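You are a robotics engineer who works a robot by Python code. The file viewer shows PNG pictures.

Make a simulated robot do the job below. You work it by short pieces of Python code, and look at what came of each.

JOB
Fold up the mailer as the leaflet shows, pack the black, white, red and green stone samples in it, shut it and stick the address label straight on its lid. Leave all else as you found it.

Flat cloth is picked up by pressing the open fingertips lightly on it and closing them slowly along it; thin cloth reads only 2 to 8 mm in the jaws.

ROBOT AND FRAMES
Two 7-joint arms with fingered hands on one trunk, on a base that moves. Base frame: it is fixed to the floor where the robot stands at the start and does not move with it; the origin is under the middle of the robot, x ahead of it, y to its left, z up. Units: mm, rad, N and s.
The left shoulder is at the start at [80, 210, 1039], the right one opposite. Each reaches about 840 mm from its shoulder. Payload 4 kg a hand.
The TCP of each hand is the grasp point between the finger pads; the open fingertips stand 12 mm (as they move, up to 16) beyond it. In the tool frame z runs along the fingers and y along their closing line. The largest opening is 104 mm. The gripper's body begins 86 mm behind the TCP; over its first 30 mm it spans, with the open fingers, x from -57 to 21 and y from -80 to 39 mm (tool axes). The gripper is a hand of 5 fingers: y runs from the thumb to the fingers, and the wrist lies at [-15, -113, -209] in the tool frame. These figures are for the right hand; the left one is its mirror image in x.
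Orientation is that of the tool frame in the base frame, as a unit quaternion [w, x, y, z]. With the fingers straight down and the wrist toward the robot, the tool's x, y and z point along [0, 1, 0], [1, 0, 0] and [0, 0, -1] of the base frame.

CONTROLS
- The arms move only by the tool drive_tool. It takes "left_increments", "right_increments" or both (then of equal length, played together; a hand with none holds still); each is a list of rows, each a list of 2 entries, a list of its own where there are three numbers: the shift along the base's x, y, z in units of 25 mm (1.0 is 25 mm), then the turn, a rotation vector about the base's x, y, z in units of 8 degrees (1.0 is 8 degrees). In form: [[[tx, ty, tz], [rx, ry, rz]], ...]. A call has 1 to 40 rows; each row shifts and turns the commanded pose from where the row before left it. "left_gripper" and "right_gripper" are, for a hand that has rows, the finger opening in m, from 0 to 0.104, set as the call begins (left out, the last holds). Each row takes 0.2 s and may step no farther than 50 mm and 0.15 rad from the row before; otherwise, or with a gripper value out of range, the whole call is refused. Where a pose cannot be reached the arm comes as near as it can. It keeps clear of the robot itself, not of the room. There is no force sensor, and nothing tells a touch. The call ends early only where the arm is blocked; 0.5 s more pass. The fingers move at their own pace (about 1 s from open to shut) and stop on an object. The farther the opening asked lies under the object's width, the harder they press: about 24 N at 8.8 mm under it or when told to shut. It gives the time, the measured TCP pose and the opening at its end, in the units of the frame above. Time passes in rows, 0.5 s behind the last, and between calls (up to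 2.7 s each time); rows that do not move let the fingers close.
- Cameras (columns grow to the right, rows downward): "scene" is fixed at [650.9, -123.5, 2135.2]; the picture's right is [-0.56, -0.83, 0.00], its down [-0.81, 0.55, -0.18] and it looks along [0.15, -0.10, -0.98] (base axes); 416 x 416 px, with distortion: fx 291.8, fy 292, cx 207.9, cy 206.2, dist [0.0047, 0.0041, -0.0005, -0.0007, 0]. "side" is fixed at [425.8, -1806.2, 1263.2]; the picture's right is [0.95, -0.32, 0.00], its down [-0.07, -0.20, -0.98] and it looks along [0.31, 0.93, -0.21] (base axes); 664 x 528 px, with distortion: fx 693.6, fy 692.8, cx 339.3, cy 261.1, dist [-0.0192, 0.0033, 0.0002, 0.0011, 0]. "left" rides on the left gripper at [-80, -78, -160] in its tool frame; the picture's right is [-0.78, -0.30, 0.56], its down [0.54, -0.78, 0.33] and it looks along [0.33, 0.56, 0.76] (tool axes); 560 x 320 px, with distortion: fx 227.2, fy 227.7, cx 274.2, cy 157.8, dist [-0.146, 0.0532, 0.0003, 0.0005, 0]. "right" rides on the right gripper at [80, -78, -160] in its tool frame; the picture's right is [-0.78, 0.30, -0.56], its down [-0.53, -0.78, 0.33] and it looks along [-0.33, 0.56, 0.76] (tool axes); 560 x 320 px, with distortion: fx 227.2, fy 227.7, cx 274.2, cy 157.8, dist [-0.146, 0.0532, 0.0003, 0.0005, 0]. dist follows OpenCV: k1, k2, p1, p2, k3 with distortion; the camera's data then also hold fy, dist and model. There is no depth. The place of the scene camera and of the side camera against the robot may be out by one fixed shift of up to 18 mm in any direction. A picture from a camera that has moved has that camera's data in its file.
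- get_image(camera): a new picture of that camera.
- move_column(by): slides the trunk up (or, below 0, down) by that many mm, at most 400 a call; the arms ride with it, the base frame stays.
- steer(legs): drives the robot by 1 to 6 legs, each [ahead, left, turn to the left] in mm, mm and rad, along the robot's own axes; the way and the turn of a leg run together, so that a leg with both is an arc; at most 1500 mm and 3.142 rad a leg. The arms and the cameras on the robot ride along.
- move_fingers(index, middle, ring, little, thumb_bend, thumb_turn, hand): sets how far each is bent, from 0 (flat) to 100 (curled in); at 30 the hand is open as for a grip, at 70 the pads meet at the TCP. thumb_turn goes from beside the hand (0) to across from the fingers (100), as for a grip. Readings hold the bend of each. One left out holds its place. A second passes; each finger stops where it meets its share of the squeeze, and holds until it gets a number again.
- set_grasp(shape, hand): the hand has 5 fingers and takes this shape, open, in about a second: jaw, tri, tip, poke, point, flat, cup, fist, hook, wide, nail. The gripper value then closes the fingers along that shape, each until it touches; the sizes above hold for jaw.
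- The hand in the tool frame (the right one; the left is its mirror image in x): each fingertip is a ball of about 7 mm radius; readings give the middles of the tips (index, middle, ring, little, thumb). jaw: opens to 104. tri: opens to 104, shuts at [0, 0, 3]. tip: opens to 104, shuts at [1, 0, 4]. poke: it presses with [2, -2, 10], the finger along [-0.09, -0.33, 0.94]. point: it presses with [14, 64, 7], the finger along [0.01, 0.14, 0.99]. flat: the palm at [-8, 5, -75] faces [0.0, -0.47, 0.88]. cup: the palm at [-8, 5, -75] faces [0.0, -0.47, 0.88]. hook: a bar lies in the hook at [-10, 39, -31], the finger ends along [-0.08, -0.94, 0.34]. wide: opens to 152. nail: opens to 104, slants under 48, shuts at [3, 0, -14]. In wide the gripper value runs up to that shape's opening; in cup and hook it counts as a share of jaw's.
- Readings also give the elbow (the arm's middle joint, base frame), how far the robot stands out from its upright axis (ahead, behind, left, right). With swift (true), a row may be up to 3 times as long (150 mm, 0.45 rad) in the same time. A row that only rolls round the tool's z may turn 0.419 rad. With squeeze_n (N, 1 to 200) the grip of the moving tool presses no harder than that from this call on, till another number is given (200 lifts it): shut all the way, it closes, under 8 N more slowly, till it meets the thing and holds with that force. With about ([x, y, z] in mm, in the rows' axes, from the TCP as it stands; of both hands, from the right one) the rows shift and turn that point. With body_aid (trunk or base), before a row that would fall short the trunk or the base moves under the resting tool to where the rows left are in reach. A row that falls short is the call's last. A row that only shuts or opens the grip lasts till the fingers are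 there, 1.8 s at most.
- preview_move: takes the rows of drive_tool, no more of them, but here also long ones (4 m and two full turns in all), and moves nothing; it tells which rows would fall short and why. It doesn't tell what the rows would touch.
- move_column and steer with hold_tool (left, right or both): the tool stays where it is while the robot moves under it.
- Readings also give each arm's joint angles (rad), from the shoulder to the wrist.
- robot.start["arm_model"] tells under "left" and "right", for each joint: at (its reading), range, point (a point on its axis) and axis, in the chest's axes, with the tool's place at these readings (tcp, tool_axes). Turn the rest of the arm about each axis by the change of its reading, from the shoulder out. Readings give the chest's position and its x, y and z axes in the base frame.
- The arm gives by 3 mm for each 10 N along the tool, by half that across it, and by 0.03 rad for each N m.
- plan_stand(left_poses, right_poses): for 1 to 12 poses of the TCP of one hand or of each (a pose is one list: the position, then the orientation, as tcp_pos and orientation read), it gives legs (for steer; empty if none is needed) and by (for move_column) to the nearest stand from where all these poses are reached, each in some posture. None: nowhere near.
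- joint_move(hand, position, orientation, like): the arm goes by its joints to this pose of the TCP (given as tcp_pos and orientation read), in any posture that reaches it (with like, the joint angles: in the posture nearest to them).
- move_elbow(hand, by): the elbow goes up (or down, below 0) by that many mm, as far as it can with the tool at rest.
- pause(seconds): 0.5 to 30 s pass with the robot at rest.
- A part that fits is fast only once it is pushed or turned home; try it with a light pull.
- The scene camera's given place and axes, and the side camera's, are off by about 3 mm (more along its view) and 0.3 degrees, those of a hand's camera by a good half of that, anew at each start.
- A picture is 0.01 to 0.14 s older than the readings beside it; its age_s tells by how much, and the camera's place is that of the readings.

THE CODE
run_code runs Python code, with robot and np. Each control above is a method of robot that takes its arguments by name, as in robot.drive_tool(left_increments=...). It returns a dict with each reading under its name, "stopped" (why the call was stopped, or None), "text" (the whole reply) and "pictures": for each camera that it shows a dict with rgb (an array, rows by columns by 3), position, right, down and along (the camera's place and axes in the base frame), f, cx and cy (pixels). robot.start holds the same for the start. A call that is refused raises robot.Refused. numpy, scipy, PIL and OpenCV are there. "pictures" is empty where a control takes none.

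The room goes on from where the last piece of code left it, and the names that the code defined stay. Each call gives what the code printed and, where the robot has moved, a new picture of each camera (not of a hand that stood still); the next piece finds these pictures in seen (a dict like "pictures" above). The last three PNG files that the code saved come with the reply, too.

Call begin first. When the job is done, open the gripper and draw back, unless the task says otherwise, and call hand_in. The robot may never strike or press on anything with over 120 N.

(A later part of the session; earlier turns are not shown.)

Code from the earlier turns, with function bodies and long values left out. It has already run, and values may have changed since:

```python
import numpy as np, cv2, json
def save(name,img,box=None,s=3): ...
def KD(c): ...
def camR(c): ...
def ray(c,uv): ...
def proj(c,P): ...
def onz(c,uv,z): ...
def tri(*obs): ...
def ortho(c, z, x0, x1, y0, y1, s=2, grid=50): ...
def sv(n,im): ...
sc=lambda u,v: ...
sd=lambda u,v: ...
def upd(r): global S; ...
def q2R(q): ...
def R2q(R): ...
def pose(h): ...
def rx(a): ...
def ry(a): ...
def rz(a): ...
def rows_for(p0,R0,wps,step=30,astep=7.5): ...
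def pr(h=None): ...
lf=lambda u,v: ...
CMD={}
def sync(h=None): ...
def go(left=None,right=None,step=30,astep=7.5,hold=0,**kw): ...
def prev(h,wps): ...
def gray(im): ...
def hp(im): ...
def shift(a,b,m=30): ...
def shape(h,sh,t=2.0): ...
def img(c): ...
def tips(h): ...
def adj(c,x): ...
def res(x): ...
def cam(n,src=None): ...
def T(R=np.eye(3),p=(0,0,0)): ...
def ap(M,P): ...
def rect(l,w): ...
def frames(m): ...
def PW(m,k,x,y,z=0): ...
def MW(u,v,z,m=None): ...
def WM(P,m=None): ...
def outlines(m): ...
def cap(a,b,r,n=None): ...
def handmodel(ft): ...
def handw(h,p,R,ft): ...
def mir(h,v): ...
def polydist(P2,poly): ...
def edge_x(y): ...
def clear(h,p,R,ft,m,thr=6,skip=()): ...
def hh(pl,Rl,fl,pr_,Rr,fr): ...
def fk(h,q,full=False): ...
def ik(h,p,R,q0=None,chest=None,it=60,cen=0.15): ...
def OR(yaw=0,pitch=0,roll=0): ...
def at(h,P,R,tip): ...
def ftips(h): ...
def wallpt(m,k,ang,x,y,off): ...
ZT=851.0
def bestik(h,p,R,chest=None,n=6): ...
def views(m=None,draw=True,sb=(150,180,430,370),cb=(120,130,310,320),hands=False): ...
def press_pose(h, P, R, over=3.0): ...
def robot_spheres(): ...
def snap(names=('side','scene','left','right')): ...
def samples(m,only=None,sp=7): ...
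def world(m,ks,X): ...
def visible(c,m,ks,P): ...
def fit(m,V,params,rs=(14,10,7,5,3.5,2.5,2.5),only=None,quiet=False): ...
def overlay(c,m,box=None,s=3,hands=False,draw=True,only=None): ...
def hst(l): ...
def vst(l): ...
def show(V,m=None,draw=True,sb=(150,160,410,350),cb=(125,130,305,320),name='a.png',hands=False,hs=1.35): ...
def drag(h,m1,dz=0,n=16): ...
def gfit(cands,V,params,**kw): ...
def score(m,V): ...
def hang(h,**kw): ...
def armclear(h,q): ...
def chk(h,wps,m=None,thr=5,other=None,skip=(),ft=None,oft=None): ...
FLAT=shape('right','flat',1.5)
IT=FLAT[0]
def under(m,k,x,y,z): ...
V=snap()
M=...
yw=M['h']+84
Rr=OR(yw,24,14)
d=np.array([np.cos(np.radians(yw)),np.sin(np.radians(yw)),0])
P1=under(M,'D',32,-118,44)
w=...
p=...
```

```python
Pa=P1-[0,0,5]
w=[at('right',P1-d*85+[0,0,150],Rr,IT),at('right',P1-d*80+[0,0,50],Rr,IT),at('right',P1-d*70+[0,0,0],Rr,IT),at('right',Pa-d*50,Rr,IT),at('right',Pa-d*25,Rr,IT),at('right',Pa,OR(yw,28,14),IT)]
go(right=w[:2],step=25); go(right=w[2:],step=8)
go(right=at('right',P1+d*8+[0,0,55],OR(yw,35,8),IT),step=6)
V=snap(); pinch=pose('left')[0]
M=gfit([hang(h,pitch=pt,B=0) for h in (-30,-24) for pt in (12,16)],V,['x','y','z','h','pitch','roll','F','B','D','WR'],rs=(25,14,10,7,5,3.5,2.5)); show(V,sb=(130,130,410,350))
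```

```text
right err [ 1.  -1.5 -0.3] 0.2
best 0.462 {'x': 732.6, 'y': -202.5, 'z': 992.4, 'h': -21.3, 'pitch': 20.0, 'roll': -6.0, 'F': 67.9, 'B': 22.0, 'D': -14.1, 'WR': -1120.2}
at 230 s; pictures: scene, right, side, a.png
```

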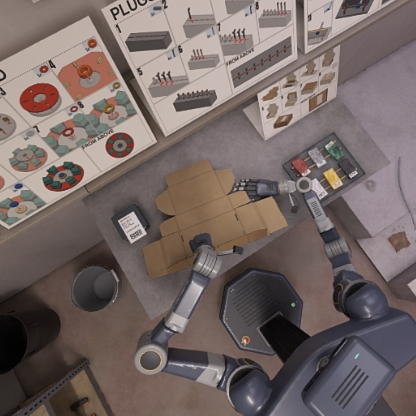

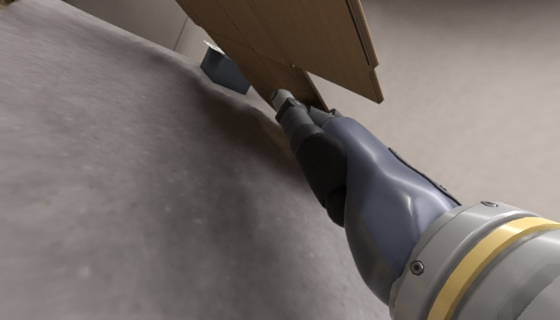

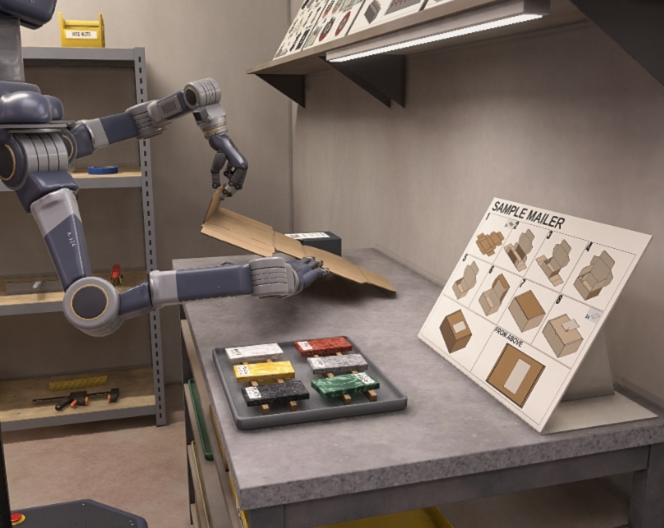

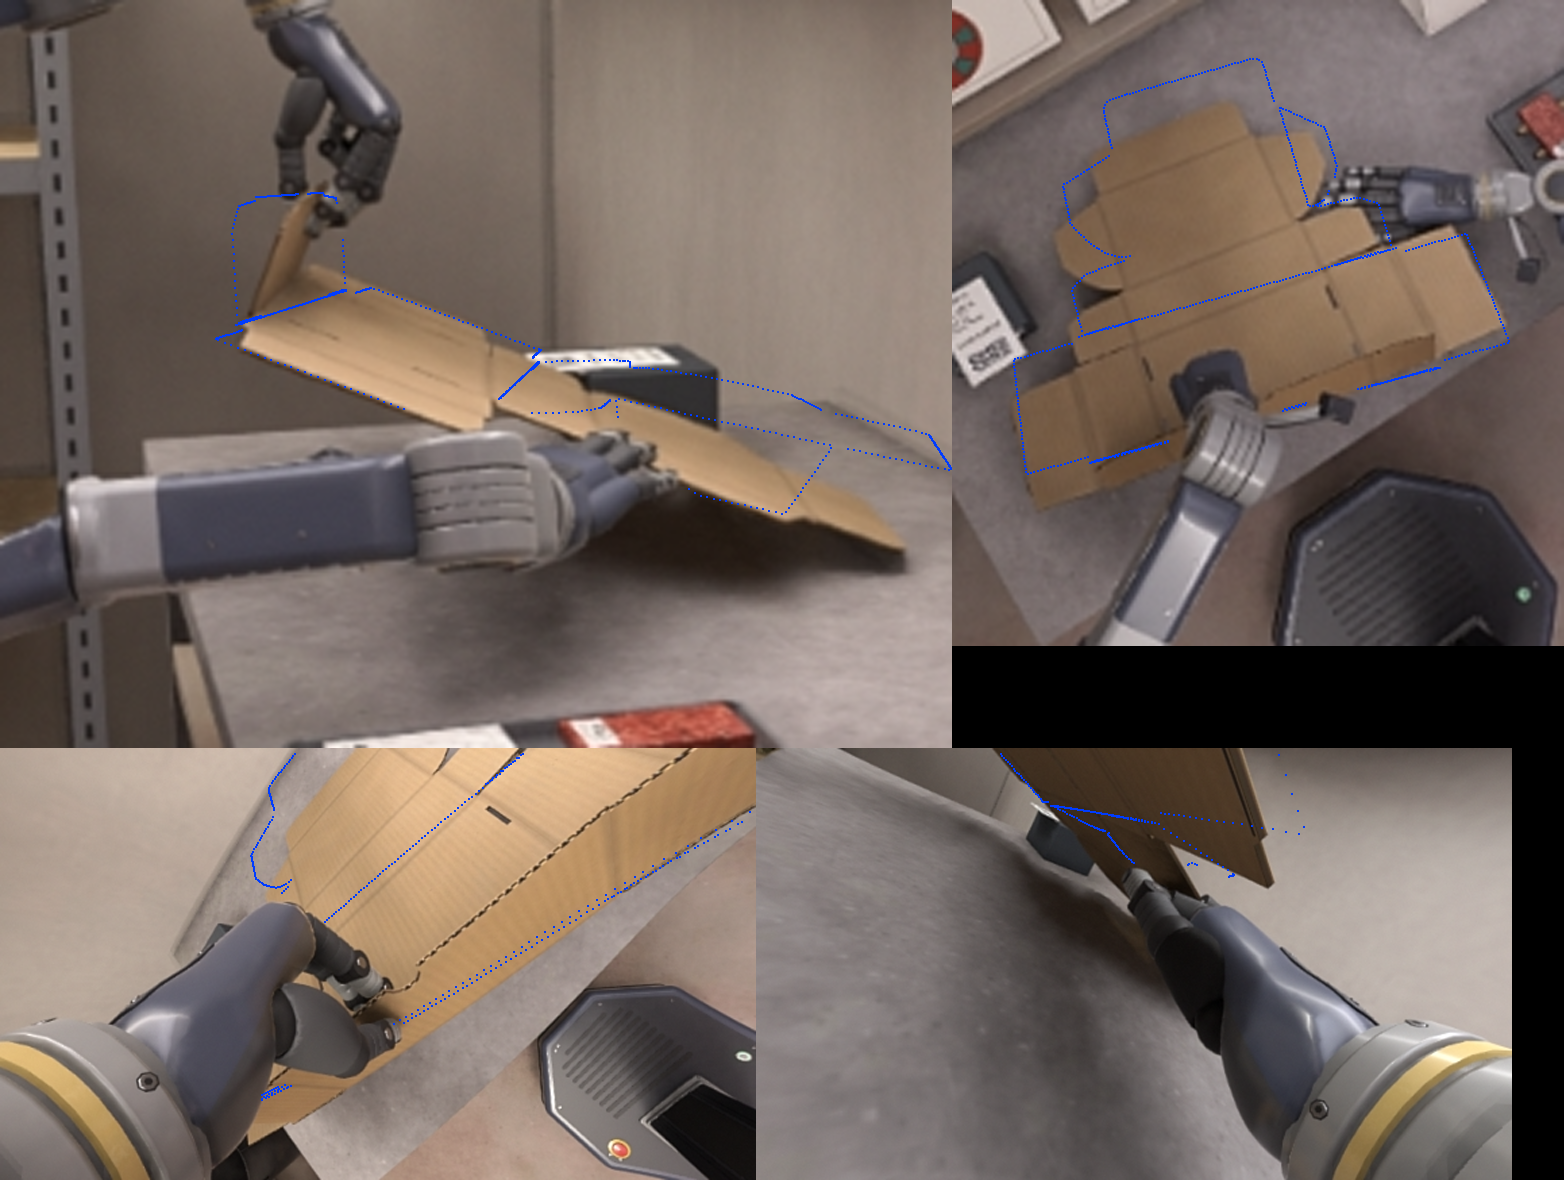

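```python
M.update(F=95,B=0,D=2,WR=0)
M=gfit([hang(h,pitch=pt,roll=ro) for h in (-18,-13) for pt in (21,) for ro in (-6,-12)],V,['x','y','z','h','pitch','roll','F','B','D'],rs=(25,14,10,7,5,3.5,2.5)); show(V,sb=(130,130,410,350),hands=True)
print(ap(np.linalg.inv(frames(M)['D']),tips('right')))
print(ap(np.linalg.inv(frames(M)['F']),tips('left')[[0,1,4]]))
print(clear('right',*pose('right'),ftips('right'),M,20)); pr()
```

```text
best 0.819 {'x': 718.6, 'y': -194.8, 'z': 996.4, 'h': -14.3, 'pitch': 21.6, 'roll': -3.8, 'F': 92.7, 'B': 1.0, 'D': -1.1}
[[ -13.4 -157.5   -5.2]
 [   7.7 -155.     9.1]
 [  25.4 -171.5    8.4]
 [  40.  -201.5    2.4]
 [ -54.9 -189.1  -17. ]]
[[ 55.6 -23.5   4. ]
 [ 57.9 -40.4   3.2]
 [ 55.6 -33.  -10.6]]
{'BR:index_p': 5.0, 'BR:index_m': 0.5, 'BR:index': -7.9, 'BR:middle_p': 8.5, 'BR:middle_m': 6.9, 'BR:middle': 6.5, 'BR:thumb': 6.9, 'R:thumb': 18.0, 'WR:middle': 8.1, 'WR:ring': 8.8}
left tcp [ 678.5 -146.2 1078.3] z [-0.31, 0.1, -0.95] y [0.9, -0.31, -0.33] w 0.2 elb [530.2, 151.4, 1249.8] q [0.56, 1.79, -1.32, 1.61, 1.58, -1.57, 0.75]
right tcp [ 776.8 -435.4  879. ] z [0.22, 0.54, -0.81] y [0.52, 0.64, 0.57] w 0.0 elb [383.9, -586.0, 945.6] q [0.92, 0.67, -0.83, 1.17, 1.69, -1.23, -1.23]
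t 229.8
at 230 s; pictures: a.png
```

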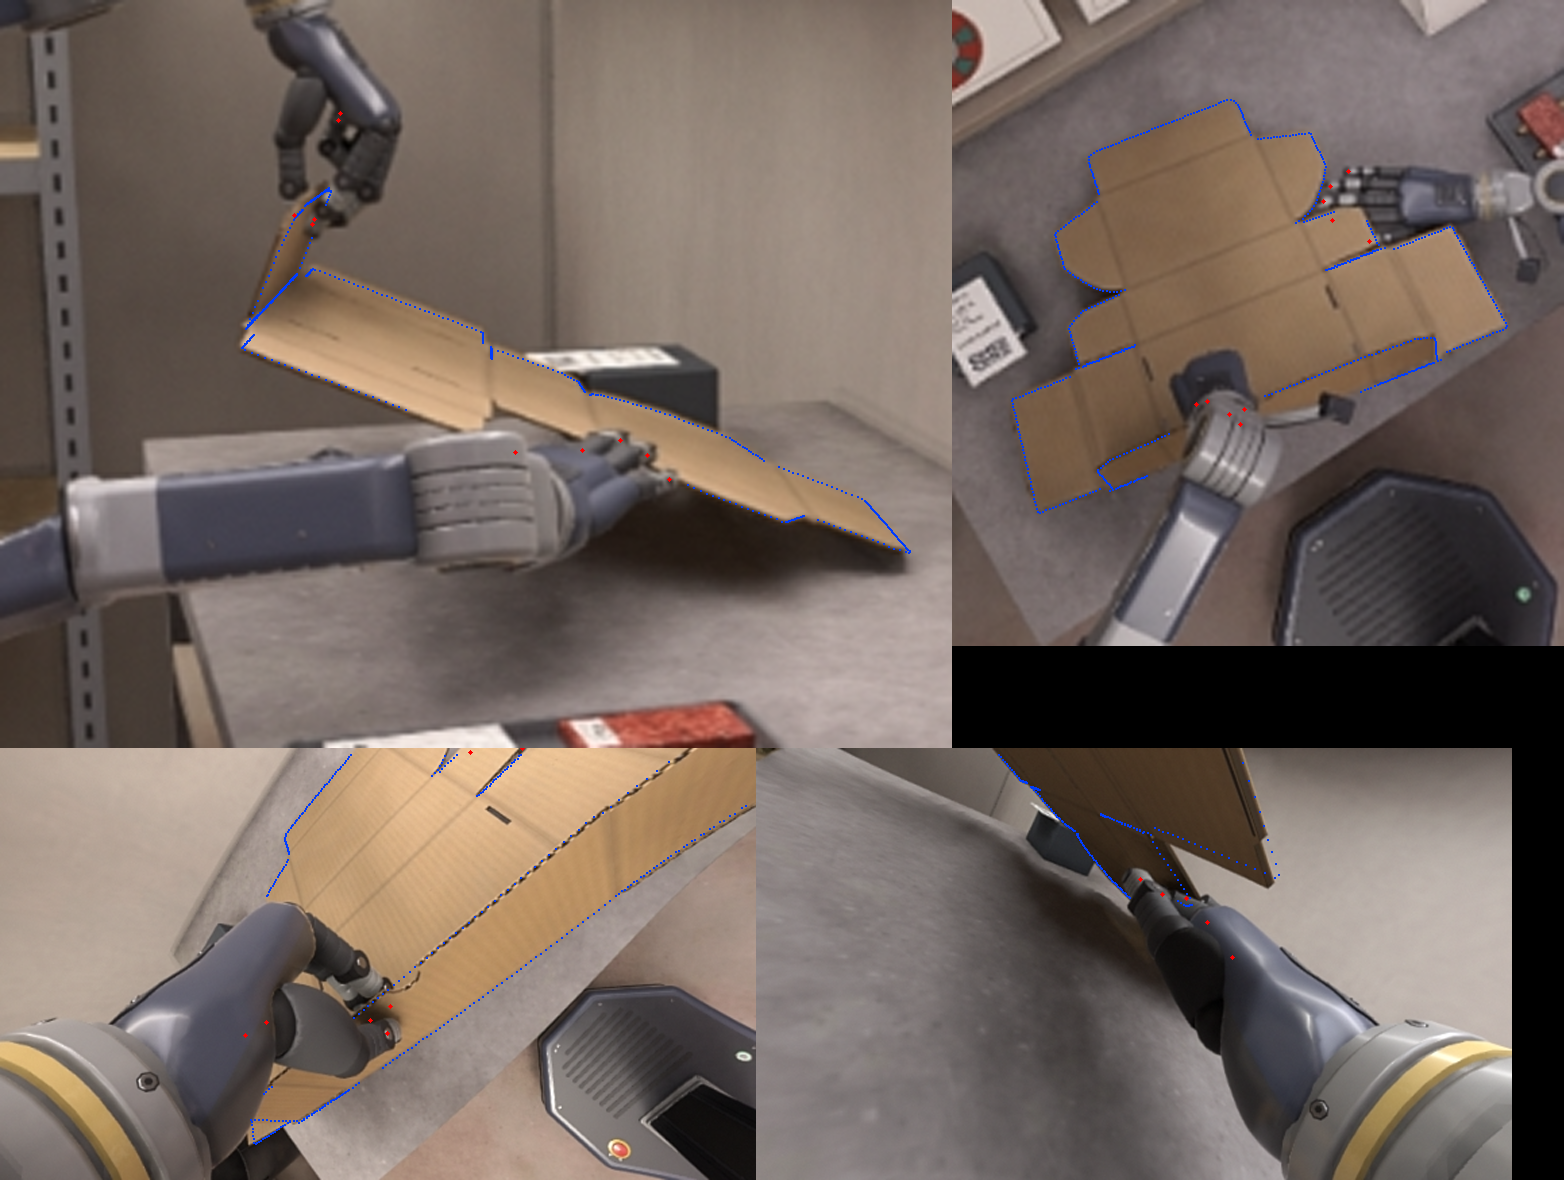

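```python
go(right=at('right',P1+[0,0,-6],OR(yw,25,16),IT),step=8)
upd(robot.pause(seconds=2))
V=snap()
M=gfit([hang(h,pitch=pt,roll=ro) for h in (-22,-14) for pt in (23,) for ro in (0,)],V,['x','y','z','h','pitch','roll','F','B','D'],rs=(25,14,10,7,5,3.5,2.5))
print(ap(np.linalg.inv(frames(M)['D']),tips('right')))
yw=M['h']+82; Rr=OR(yw,30,18); d=np.array([np.cos(np.radians(yw)),np.sin(np.radians(yw)),0])
P2=under(M,'D',58,-92,30)
w=[at('right',under(M,'D',20,-125,34),OR(yw-3,27,18),IT),at('right',under(M,'D',40,-105,31),OR(yw,29,18),IT),at('right',P2,Rr,IT)]
chk('right',w,thr=10); show({k:V[k] for k in('side','scene')},sb=(130,130,410,350))
```

```text
best 0.829 {'x': 718.5, 'y': -190.6, 'z': 994.8, 'h': -14.3, 'pitch': 21.1, 'roll': 1.0, 'F': 94.3, 'B': -3.0, 'D': 3.0}
[[   4.8 -167.9  -36.9]
 [  30.7 -164.6  -33.3]
 [  46.5 -180.7  -34.1]
 [  60.2 -210.9  -36.2]
 [ -36.8 -201.5  -39.2]]
0 [ 807. -415.  824.] ik 0.0 0.51 arm 13 hh 279 {'WR:index_p': -2.7, 'WR:index_m': -1.8, 'WR:index': 7.0, 'WR:middle_p': 0.9, 'WR:middle_m': 1.9, 'WR:ring_p': -6.2, 'WR:ring_m': -5.2, 'WR:ring': 6.2, 'WR:little_p': 2.1, 'WR:little_m': 0.1, 'WR:little': 7.3, 'table:little': 9.4, 'tray': 11}
1 [ 833. -400.  819.] ik 0.0 0.05 arm 8 hh 281 {'D:index_m': 3.5, 'D:index': 4.5, 'D:middle_m': 5.6, 'D:middle': 6.6, 'D:ring_m': 6.0, 'D:ring': 7.0, 'WR:index_p': -8.4, 'WR:index_m': -7.4, 'WR:index': 3.5, 'WR:middle_p': -2.3, 'WR:middle_m': -1.3, 'WR:middle': 6.5, 'WR:ring_p': -9.3, 'WR:ring_m': -8.3, 'WR:ring': 2.7, 'WR:little_p': -8.5, 'WR:little_m': -7.5, 'WR:little': 4.0, 'WR:palm': 8.6, 'table:little': 5.7, 'tray': 7}
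2 [ 853. -390.  817.] ik 202.0 0.0 arm 102 hh 285 {'D:index_p': 9.6, 'D:index_m': -4.6, 'D:index': -1.2, 'D:middle_p': 7.5, 'D:middle_m': -1.7, 'D:middle': 1.6, 'D:ring_m': -3.3, 'D:ring': -2.1, 'WR:index_p': -9.6, 'WR:index_m': -8.7, 'WR:index': 2.4, 'WR:middle_p': -6.6, 'WR:middle_m': -5.6, 'WR:middle': 6.4, 'WR:ring_p': -8.8, 'WR:ring_m': -7.8, 'WR:ring': -1.7, 'WR:little_p': -9.7, 'WR:little_m': -8.9, 'WR:little': -0.3, 'WR:palm': -2.2, 'table:little': 4.3, 'table:flange': 8.9, 'tray': 8}
at 234 s; pictures: scene, right, side, a.png
```

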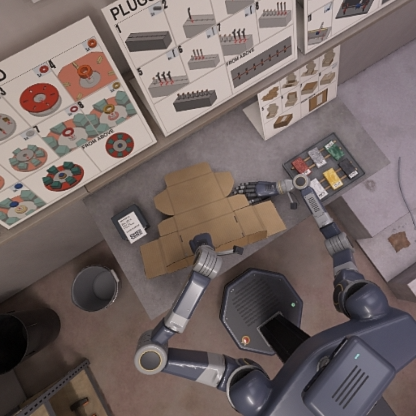

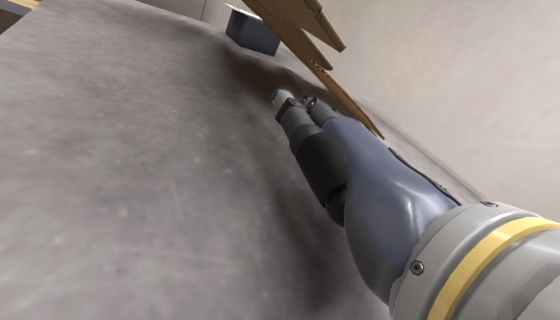

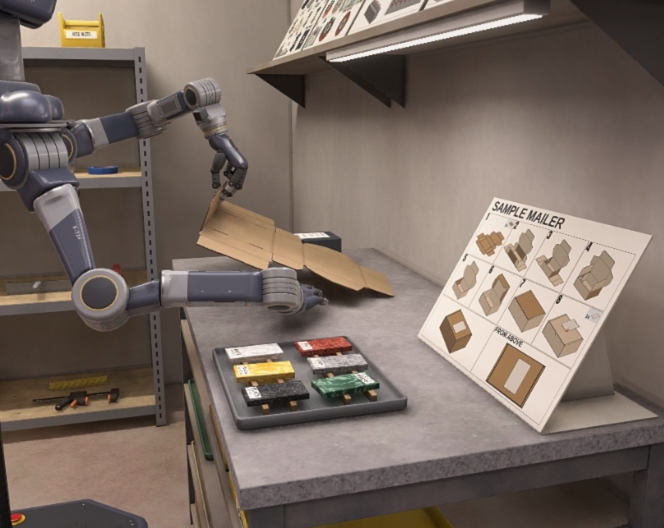

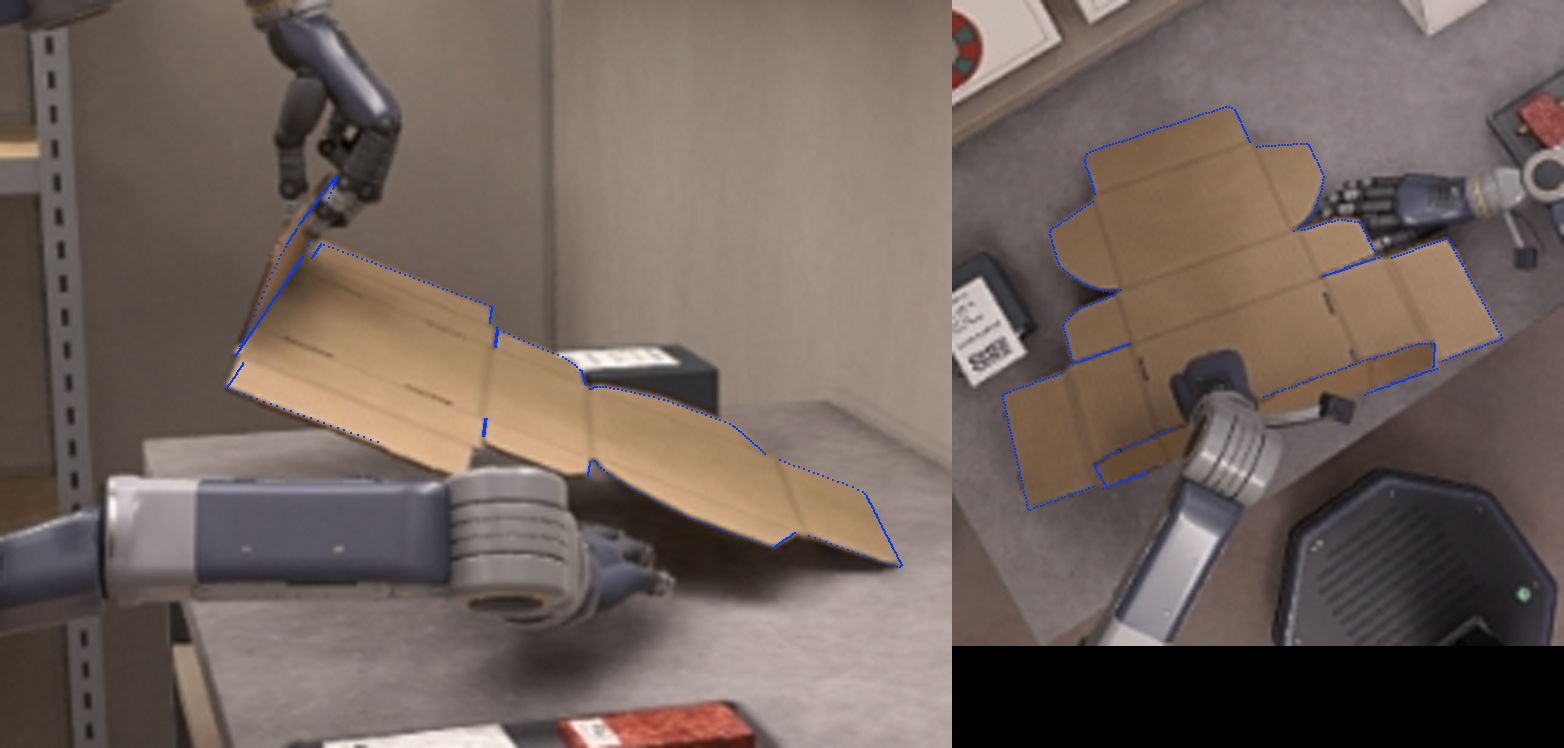

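```python
yw=M['h']+78; Rr=OR(yw,29,16)
w=[at('right',under(M,'D',0,-140,38),OR(yw-4,27,16),IT),at('right',under(M,'D',4,-112,36),Rr,IT),at('right',under(M,'D',8,-88,36),Rr,IT)]
chk('right',w,thr=8); print(prev('right',w))
go(right=w,step=8); pr('right')
upd(robot.pause(seconds=1))
V=snap()
M=gfit([M],V,['x','y','z','h','pitch','roll','F','B','D'],rs=(25,14,10,7,5,3.5,2.5))
print(ap(np.linalg.inv(frames(M)['D']),tips('right'))); show({k:V[k] for k in('side','scene')},sb=(130,130,410,350))
```

```text
0 [ 782. -422.  828.] ik 0.0 0.71 arm 17 hh 275 {'BR:index_p': 5.2, 'BR:index_m': 6.2, 'WR:ring_m': 4.0}
1 [ 797. -397.  824.] ik 0.0 0.69 arm 18 hh 264 {'WR:index_p': 2.2, 'WR:index_m': 3.2, 'WR:middle_p': 5.3, 'WR:middle_m': 6.3, 'WR:ring_p': -2.1, 'WR:ring_m': -1.1, 'WR:little_p': -1.5, 'WR:little_m': -0.5}
2 [ 807. -374.  824.] ik 0.0 0.68 arm 34 hh 252 {'R3:cam': 0.1, 'D:index_p': 7.7, 'D:index_m': 4.7, 'D:ring_m': 5.1, 'WR:index_p': -1.1, 'WR:index_m': -0.1, 'WR:middle_p': 4.3, 'WR:middle_m': 5.3, 'WR:ring_p': -3.1, 'WR:ring_m': -2.1, 'WR:little_p': -2.5, 'WR:little_m': -1.5}
every row is in reach
right fingertips at the last pose, as now bent (base frame): [[845.0, -313.0, 893.0], [871.0, -313.0, 888.0], [884.0, -331.0, 881.0], [891.0, -362.0, 871.0], [801.0, -341.0, 901.0]]
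right tcp [ 806.  -374.7  823.4] z [-0.0, 0.54, -0.84] y [0.51, 0.72, 0.47] w 96.2 elb [463.6, -567.3, 975.2] q [0.57, 0.83, -0.81, 0.72, 1.78, -1.26, -1.33]
t 236.7
best 0.844 {'x': 718.2, 'y': -190.7, 'z': 994.9, 'h': -14.3, 'pitch': 21.3, 'roll': 0.8, 'F': 94.2, 'B': -2.5, 'D': 2.7}
[[  22.6  -88.2  -35.4]
 [  47.9  -81.9  -31.3]
 [  65.5  -95.9  -32.2]
 [  82.8 -124.2  -34.8]
 [ -14.5 -126.6  -39.4]]
at 238 s; pictures: scene, right, side, a.png
```

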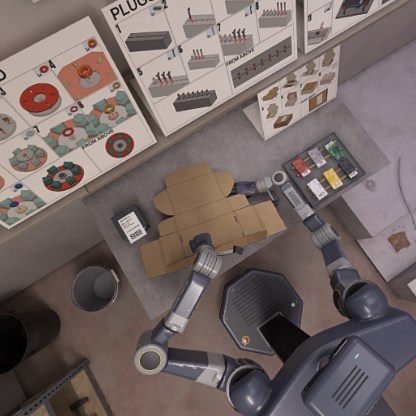

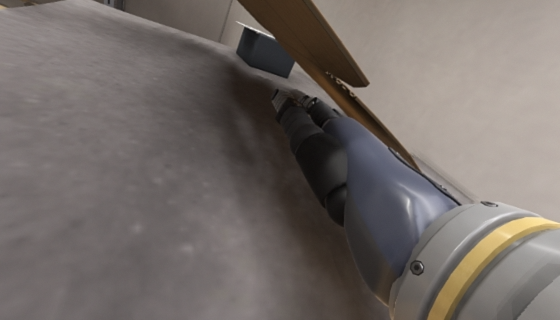

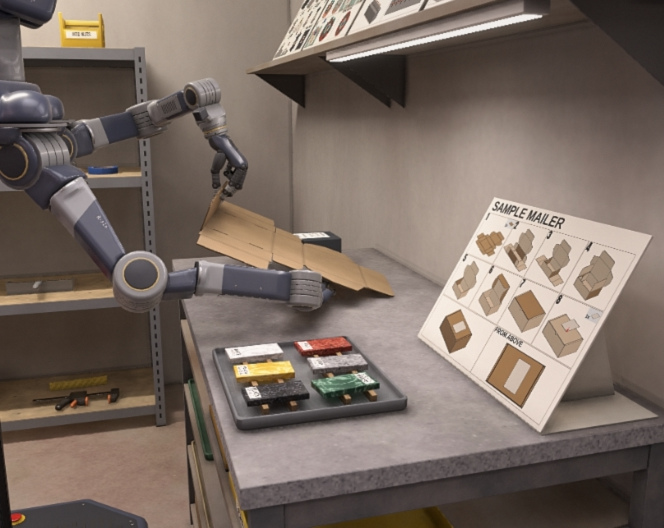

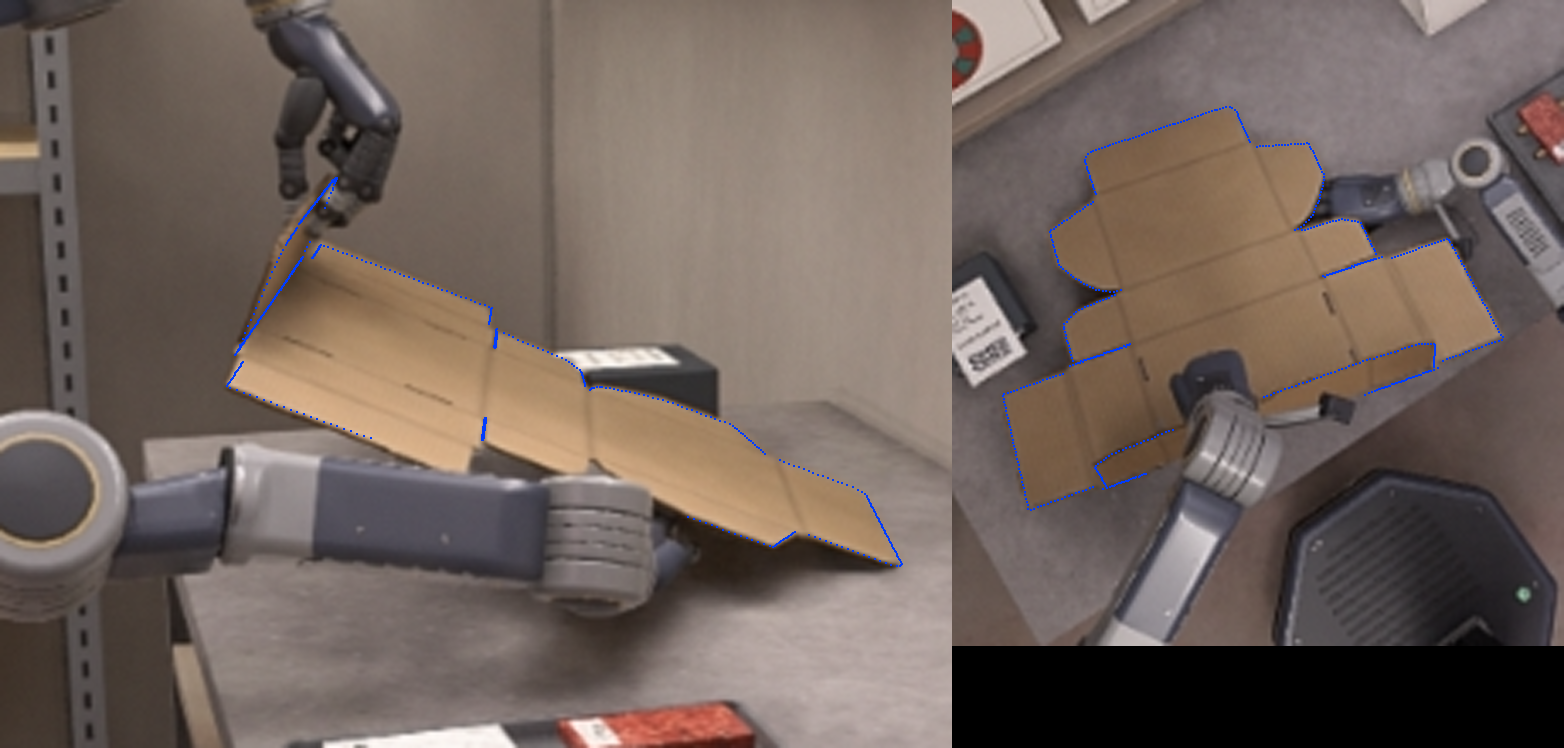

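```python
Pi=tips('right')[0]; uu=np.array([np.cos(np.radians(M['h'])),np.sin(np.radians(M['h'])),0]); vv=np.array([-uu[1],uu[0],0])
Pi2=Pi+uu*14-vv*4+[0,0,2]
wr=[at('right',Pi2,OR(M['h']+86,30,8),IT)]
print(prev('right',wr)); 
go(right=wr,step=5,astep=3)
P,r,nm=handw('right',*pose('right'),FLAT); print('cam',WM(P[nm.index('cam')]))
Mf=dict(M,x=697,y=-188,z=ZT+15,pitch=-10,roll=0,B=0,D=0,F=96)
pf=PW(Mf,'F',55,-33); p0,R0=CMD['left']; print(p0,pf)
pm=p0+(pf-p0)*np.array([0.55,0.55,0.45])
wl=[(pm,OR(-19,-9),12)]
wr=[at('right',Pi2+[0,0,2],OR(M['h']+86,31,0),IT)+(12,)]
go(left=wl,right=wr)
V=snap(); pinch=pose('left')[0]
M=gfit([hang(h,pitch=pt,roll=ro) for h in (-20,-14) for pt in (10,) for ro in (0,-4)],V,['x','y','z','h','pitch','roll','F','B','D'],rs=(25,14,10,7,5,3.5,2.5))
print(ap(np.linalg.inv(frames(M)['D']),tips('right'))); print(clear('right',*pose('right'),ftips('right'),M,15));show({k:V[k] for k in('side','scene')},sb=(130,130,410,350))
```

```text
every row is in reach
right fingertips at the last pose, as now bent (base frame): [[858.0, -321.0, 901.0], [883.0, -316.0, 899.0], [899.0, -333.0, 894.0], [912.0, -363.0, 887.0], [816.0, -354.0, 904.0]]
cam [  85.4 -314.    92.6]
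[ 679.8 -148.2 1077.4] [ 625.1 -135.6  907. ]
left err [-1.1  1.6  0.6] 0.4
right err [ 0.2  1.9 -1.7] 0.2
best 0.851 {'x': 703.8, 'y': -191.0, 'z': 937.5, 'h': -12.8, 'pitch': 8.0, 'roll': -5.6, 'F': 94.6, 'B': -1.2, 'D': 2.8}
[[  23.8  -88.4  -19.6]
 [  45.8  -79.6  -15.5]
 [  68.1  -92.7  -15.1]
 [  86.9 -119.5  -20.6]
 [  -9.3 -129.8  -27.5]]
{'B:index_p': 13.1, 'B:index_m': 12.4, 'B:index': 14.6, 'BR:index_p': 13.5, 'BR:index_m': 14.3, 'BR:palm': 13.7, 'R3:cam': 13.2, 'D:index_p': 8.6, 'D:index_m': -6.7, 'D:index': -4.0, 'D:middle_p': 4.9, 'D:middle_m': -4.7, 'D:middle': -1.8, 'D:ring_p': 13.6, 'D:ring_m': -8.0, 'D:ring': -7.0, 'D:little_m': 8.7, 'D:little': 8.9, 'WR:index_p': -9.3, 'WR:index_m': -8.5, 'WR:index': 2.5, 'WR:middle_p': -7.7, 'WR:middle_m': -6.7, 'WR:middle': 7.1, 'WR:ring_p': -9.5, 'WR:ring_m': -8.3, 'WR:ring': -3.3, 'WR:little_p': -9.0, 'WR:little_m': -8.6, 'WR:little': -4.2, 'WR:palm': -1.8}
at 243 s; pictures: scene, right, left, side, a.png
```

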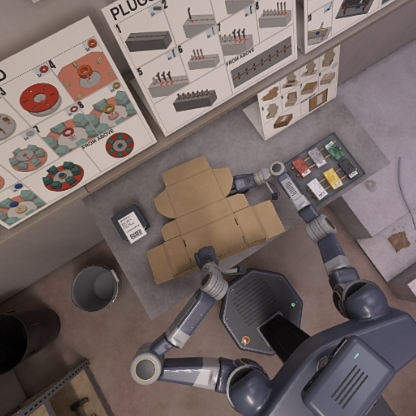

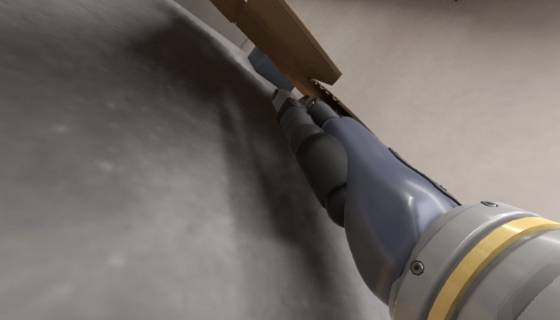

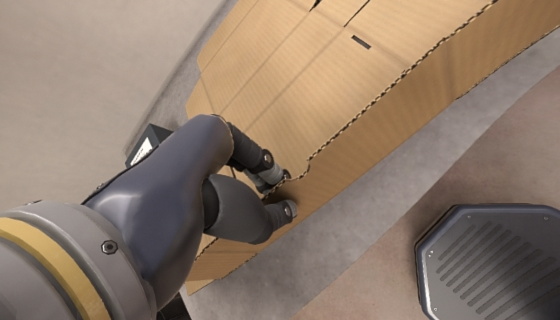

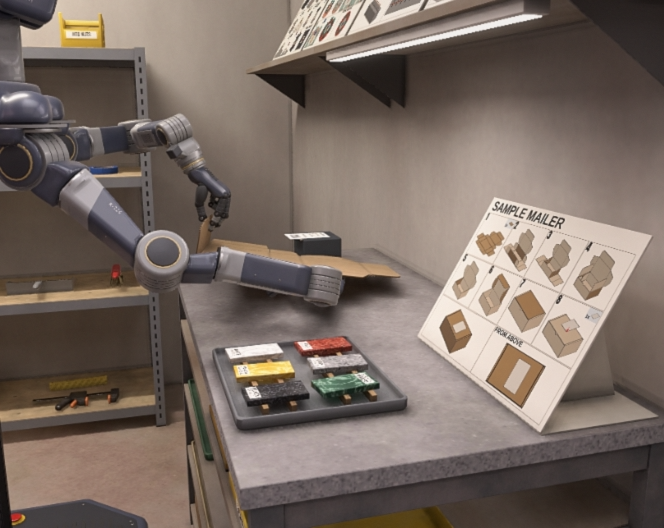

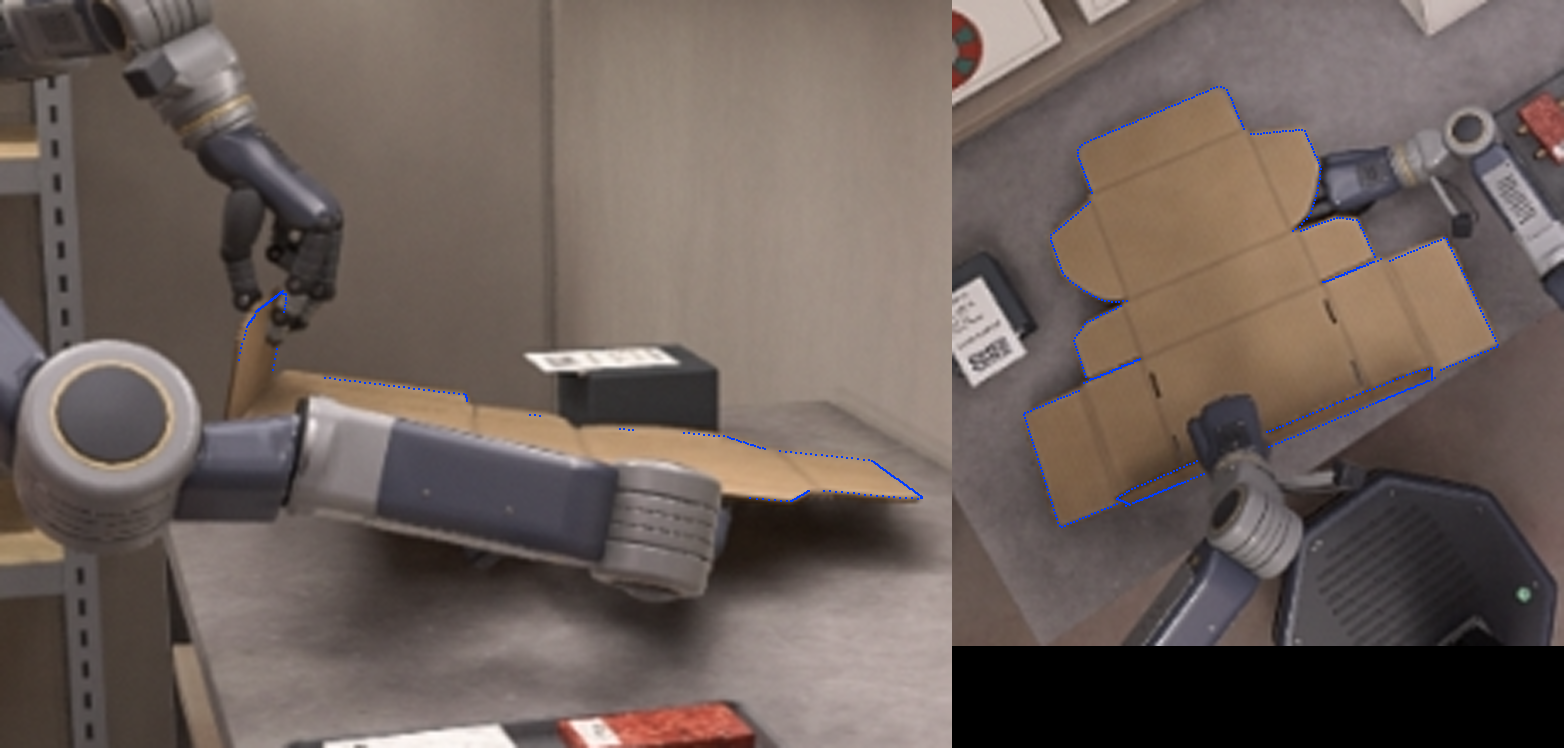

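```python
Mf=dict(M,x=697,y=-189,z=ZT+1+80*np.sin(np.radians(13.5)),pitch=-13.5,roll=0,B=0,D=0,F=96)
pf=PW(Mf,'F',55,-33)+[0,0,2]
go(left=[(pf,OR(-17,6),14)],right=[at('right',Pi2+[0,0,2],OR(M['h']+86,32,-10),IT)+(14,)])
go(left=(pf,OR(-17,6)),left_gripper=0.05,hold=4)
go(left=(pf+[0,0,70],OR(-17,3)),step=15)
V=snap()
M=gfit([Mf,dict(Mf,h=-18)],V,['x','y','z','h','pitch','roll','F','B','D'],rs=(25,14,10,7,5,3.5,2.5))
print(ap(np.linalg.inv(frames(M)['D']),tips('right'))); show(V,sb=(130,130,410,350))
```

```text
left err [-1.8  2.9  0.7] 0.4
right err [ 0.  0. -2.] 0.2
left err [-1.9  3.   0.3] 0.4
left err [-0.6  4.  -0.6] 0.1
best 0.82 {'x': 691.7, 'y': -184.6, 'z': 871.3, 'h': -12.0, 'pitch': -14.2, 'roll': -0.6, 'F': 96.1, 'B': -0.4, 'D': 1.4}
[[  33.9  -98.2  -24.2]
 [  57.2  -89.   -20.5]
 [  77.5 -101.1  -23.8]
 [  95.5 -127.9  -32.2]
 [   0.4 -140.4  -17.4]]
at 250 s; pictures: scene, right, left, side, a.png
```

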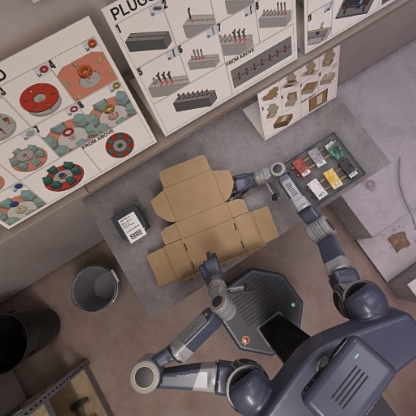

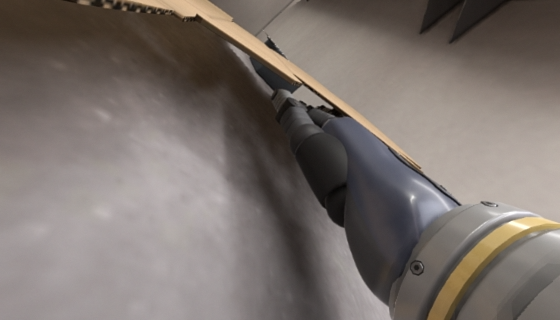

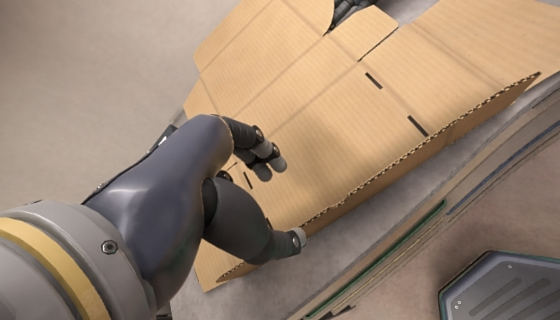

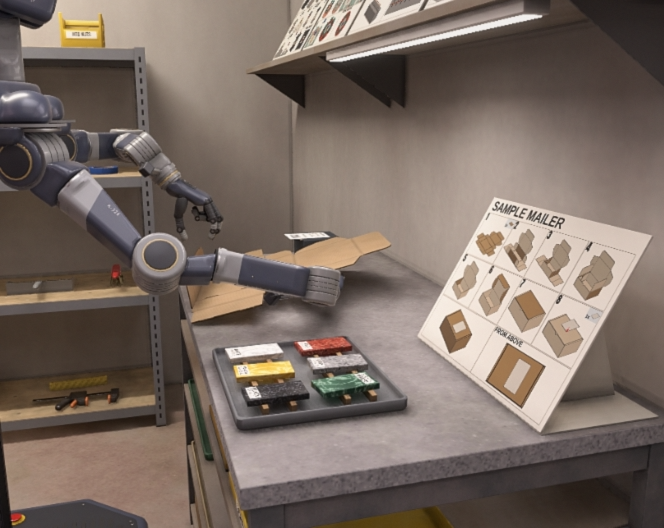

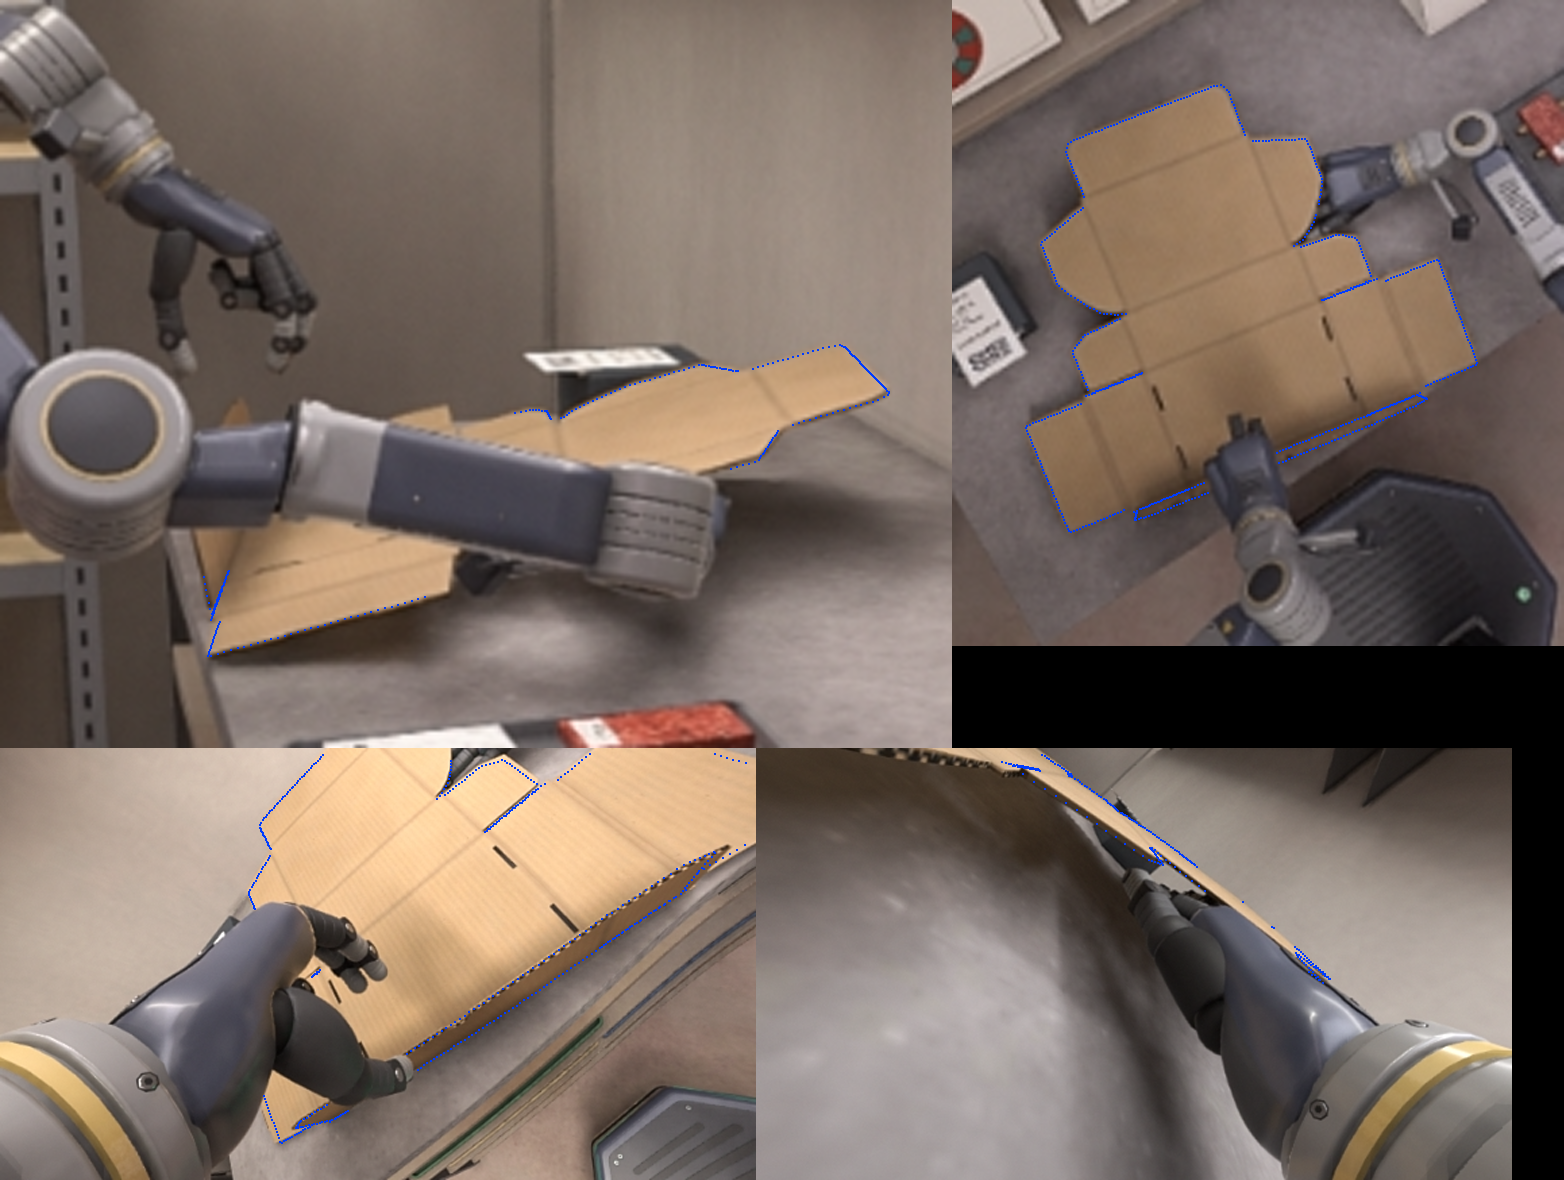

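```python
Mt=dict(M); 
fc=PW(M,'base',-80,0); M=dict(M,pitch=0,roll=0,z=ZT+1,B=30,D=5); dd=fc-PW(M,'base',-80,0); M['x']+=dd[0]; M['y']+=dd[1]
Rl=OR(M['h']-88,1.4,14)
go(left=[(CMD['left'][0]+[30,0,60],OR(-40,0))],left_gripper=0.104)
pl,_=press_pose('left',MW(42,10,0),Rl,2.5)
w=[(pl+[0,0,110],Rl),(pl+[0,0,40],Rl),(pl,Rl)]
chk('left',w,[Mt,Mt,dict(M,B=72,D=22)]); print(prev('left',w))
go(left=w[:2],step=20); go(left=w[2:],step=4); 
print(WM(tips('left'))[[0,1,4]])
V=snap(); M=gfit([M,dict(M,WR=20,B=25)],V,['x','y','h','F','B','D','WR'],rs=(25,14,10,7,5,3.5,2.5))
print(ap(np.linalg.inv(frames(M)['D']),tips('right'))); show(V,sb=(130,130,410,350))
```

```text
left err [-0.5  3.5 -1.2] 0.5
0 [ 737. -184.  971.] ik 0.0 0.79 arm 205 hh 141 {}
1 [ 737. -184.  901.] ik 0.0 0.83 arm 161 hh 120 {}
2 [ 737. -184.  861.] ik 0.0 0.85 arm 140 hh 119 {'base:index': -2.5, 'base:middle': 0.5, 'base:thumb': -2.8, 'table:index': -0.5, 'table:middle': 2.5, 'table:thumb': -0.8}
every row is in reach
left fingertips at the last pose, as now bent (base frame): [[718.0, -239.0, 856.0], [735.0, -242.0, 860.0], [749.0, -176.0, 919.0], [759.0, -176.0, 929.0], [747.0, -123.0, 858.0]]
left err [-2.4  1.  -0.1] 0.3
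left err [0.5 1.5 2. ] 0.3
[[ 36.2 -47.8   9.3]
 [ 53.9 -47.2  11.2]
 [ 40.9  70.9   9. ]]
best 0.772 {'x': 694.5, 'y': -184.0, 'h': -12.7, 'F': 90.7, 'B': 27.2, 'D': 3.3, 'WR': 12.1}
[[  39.6  -98.6  -13.5]
 [  62.8  -87.4  -16.9]
 [  82.2 -100.1  -24.9]
 [  99.8 -126.4  -36.1]
 [   8.1 -141.2    0.4]]
at 259 s; pictures: scene, left, side, a.png
```

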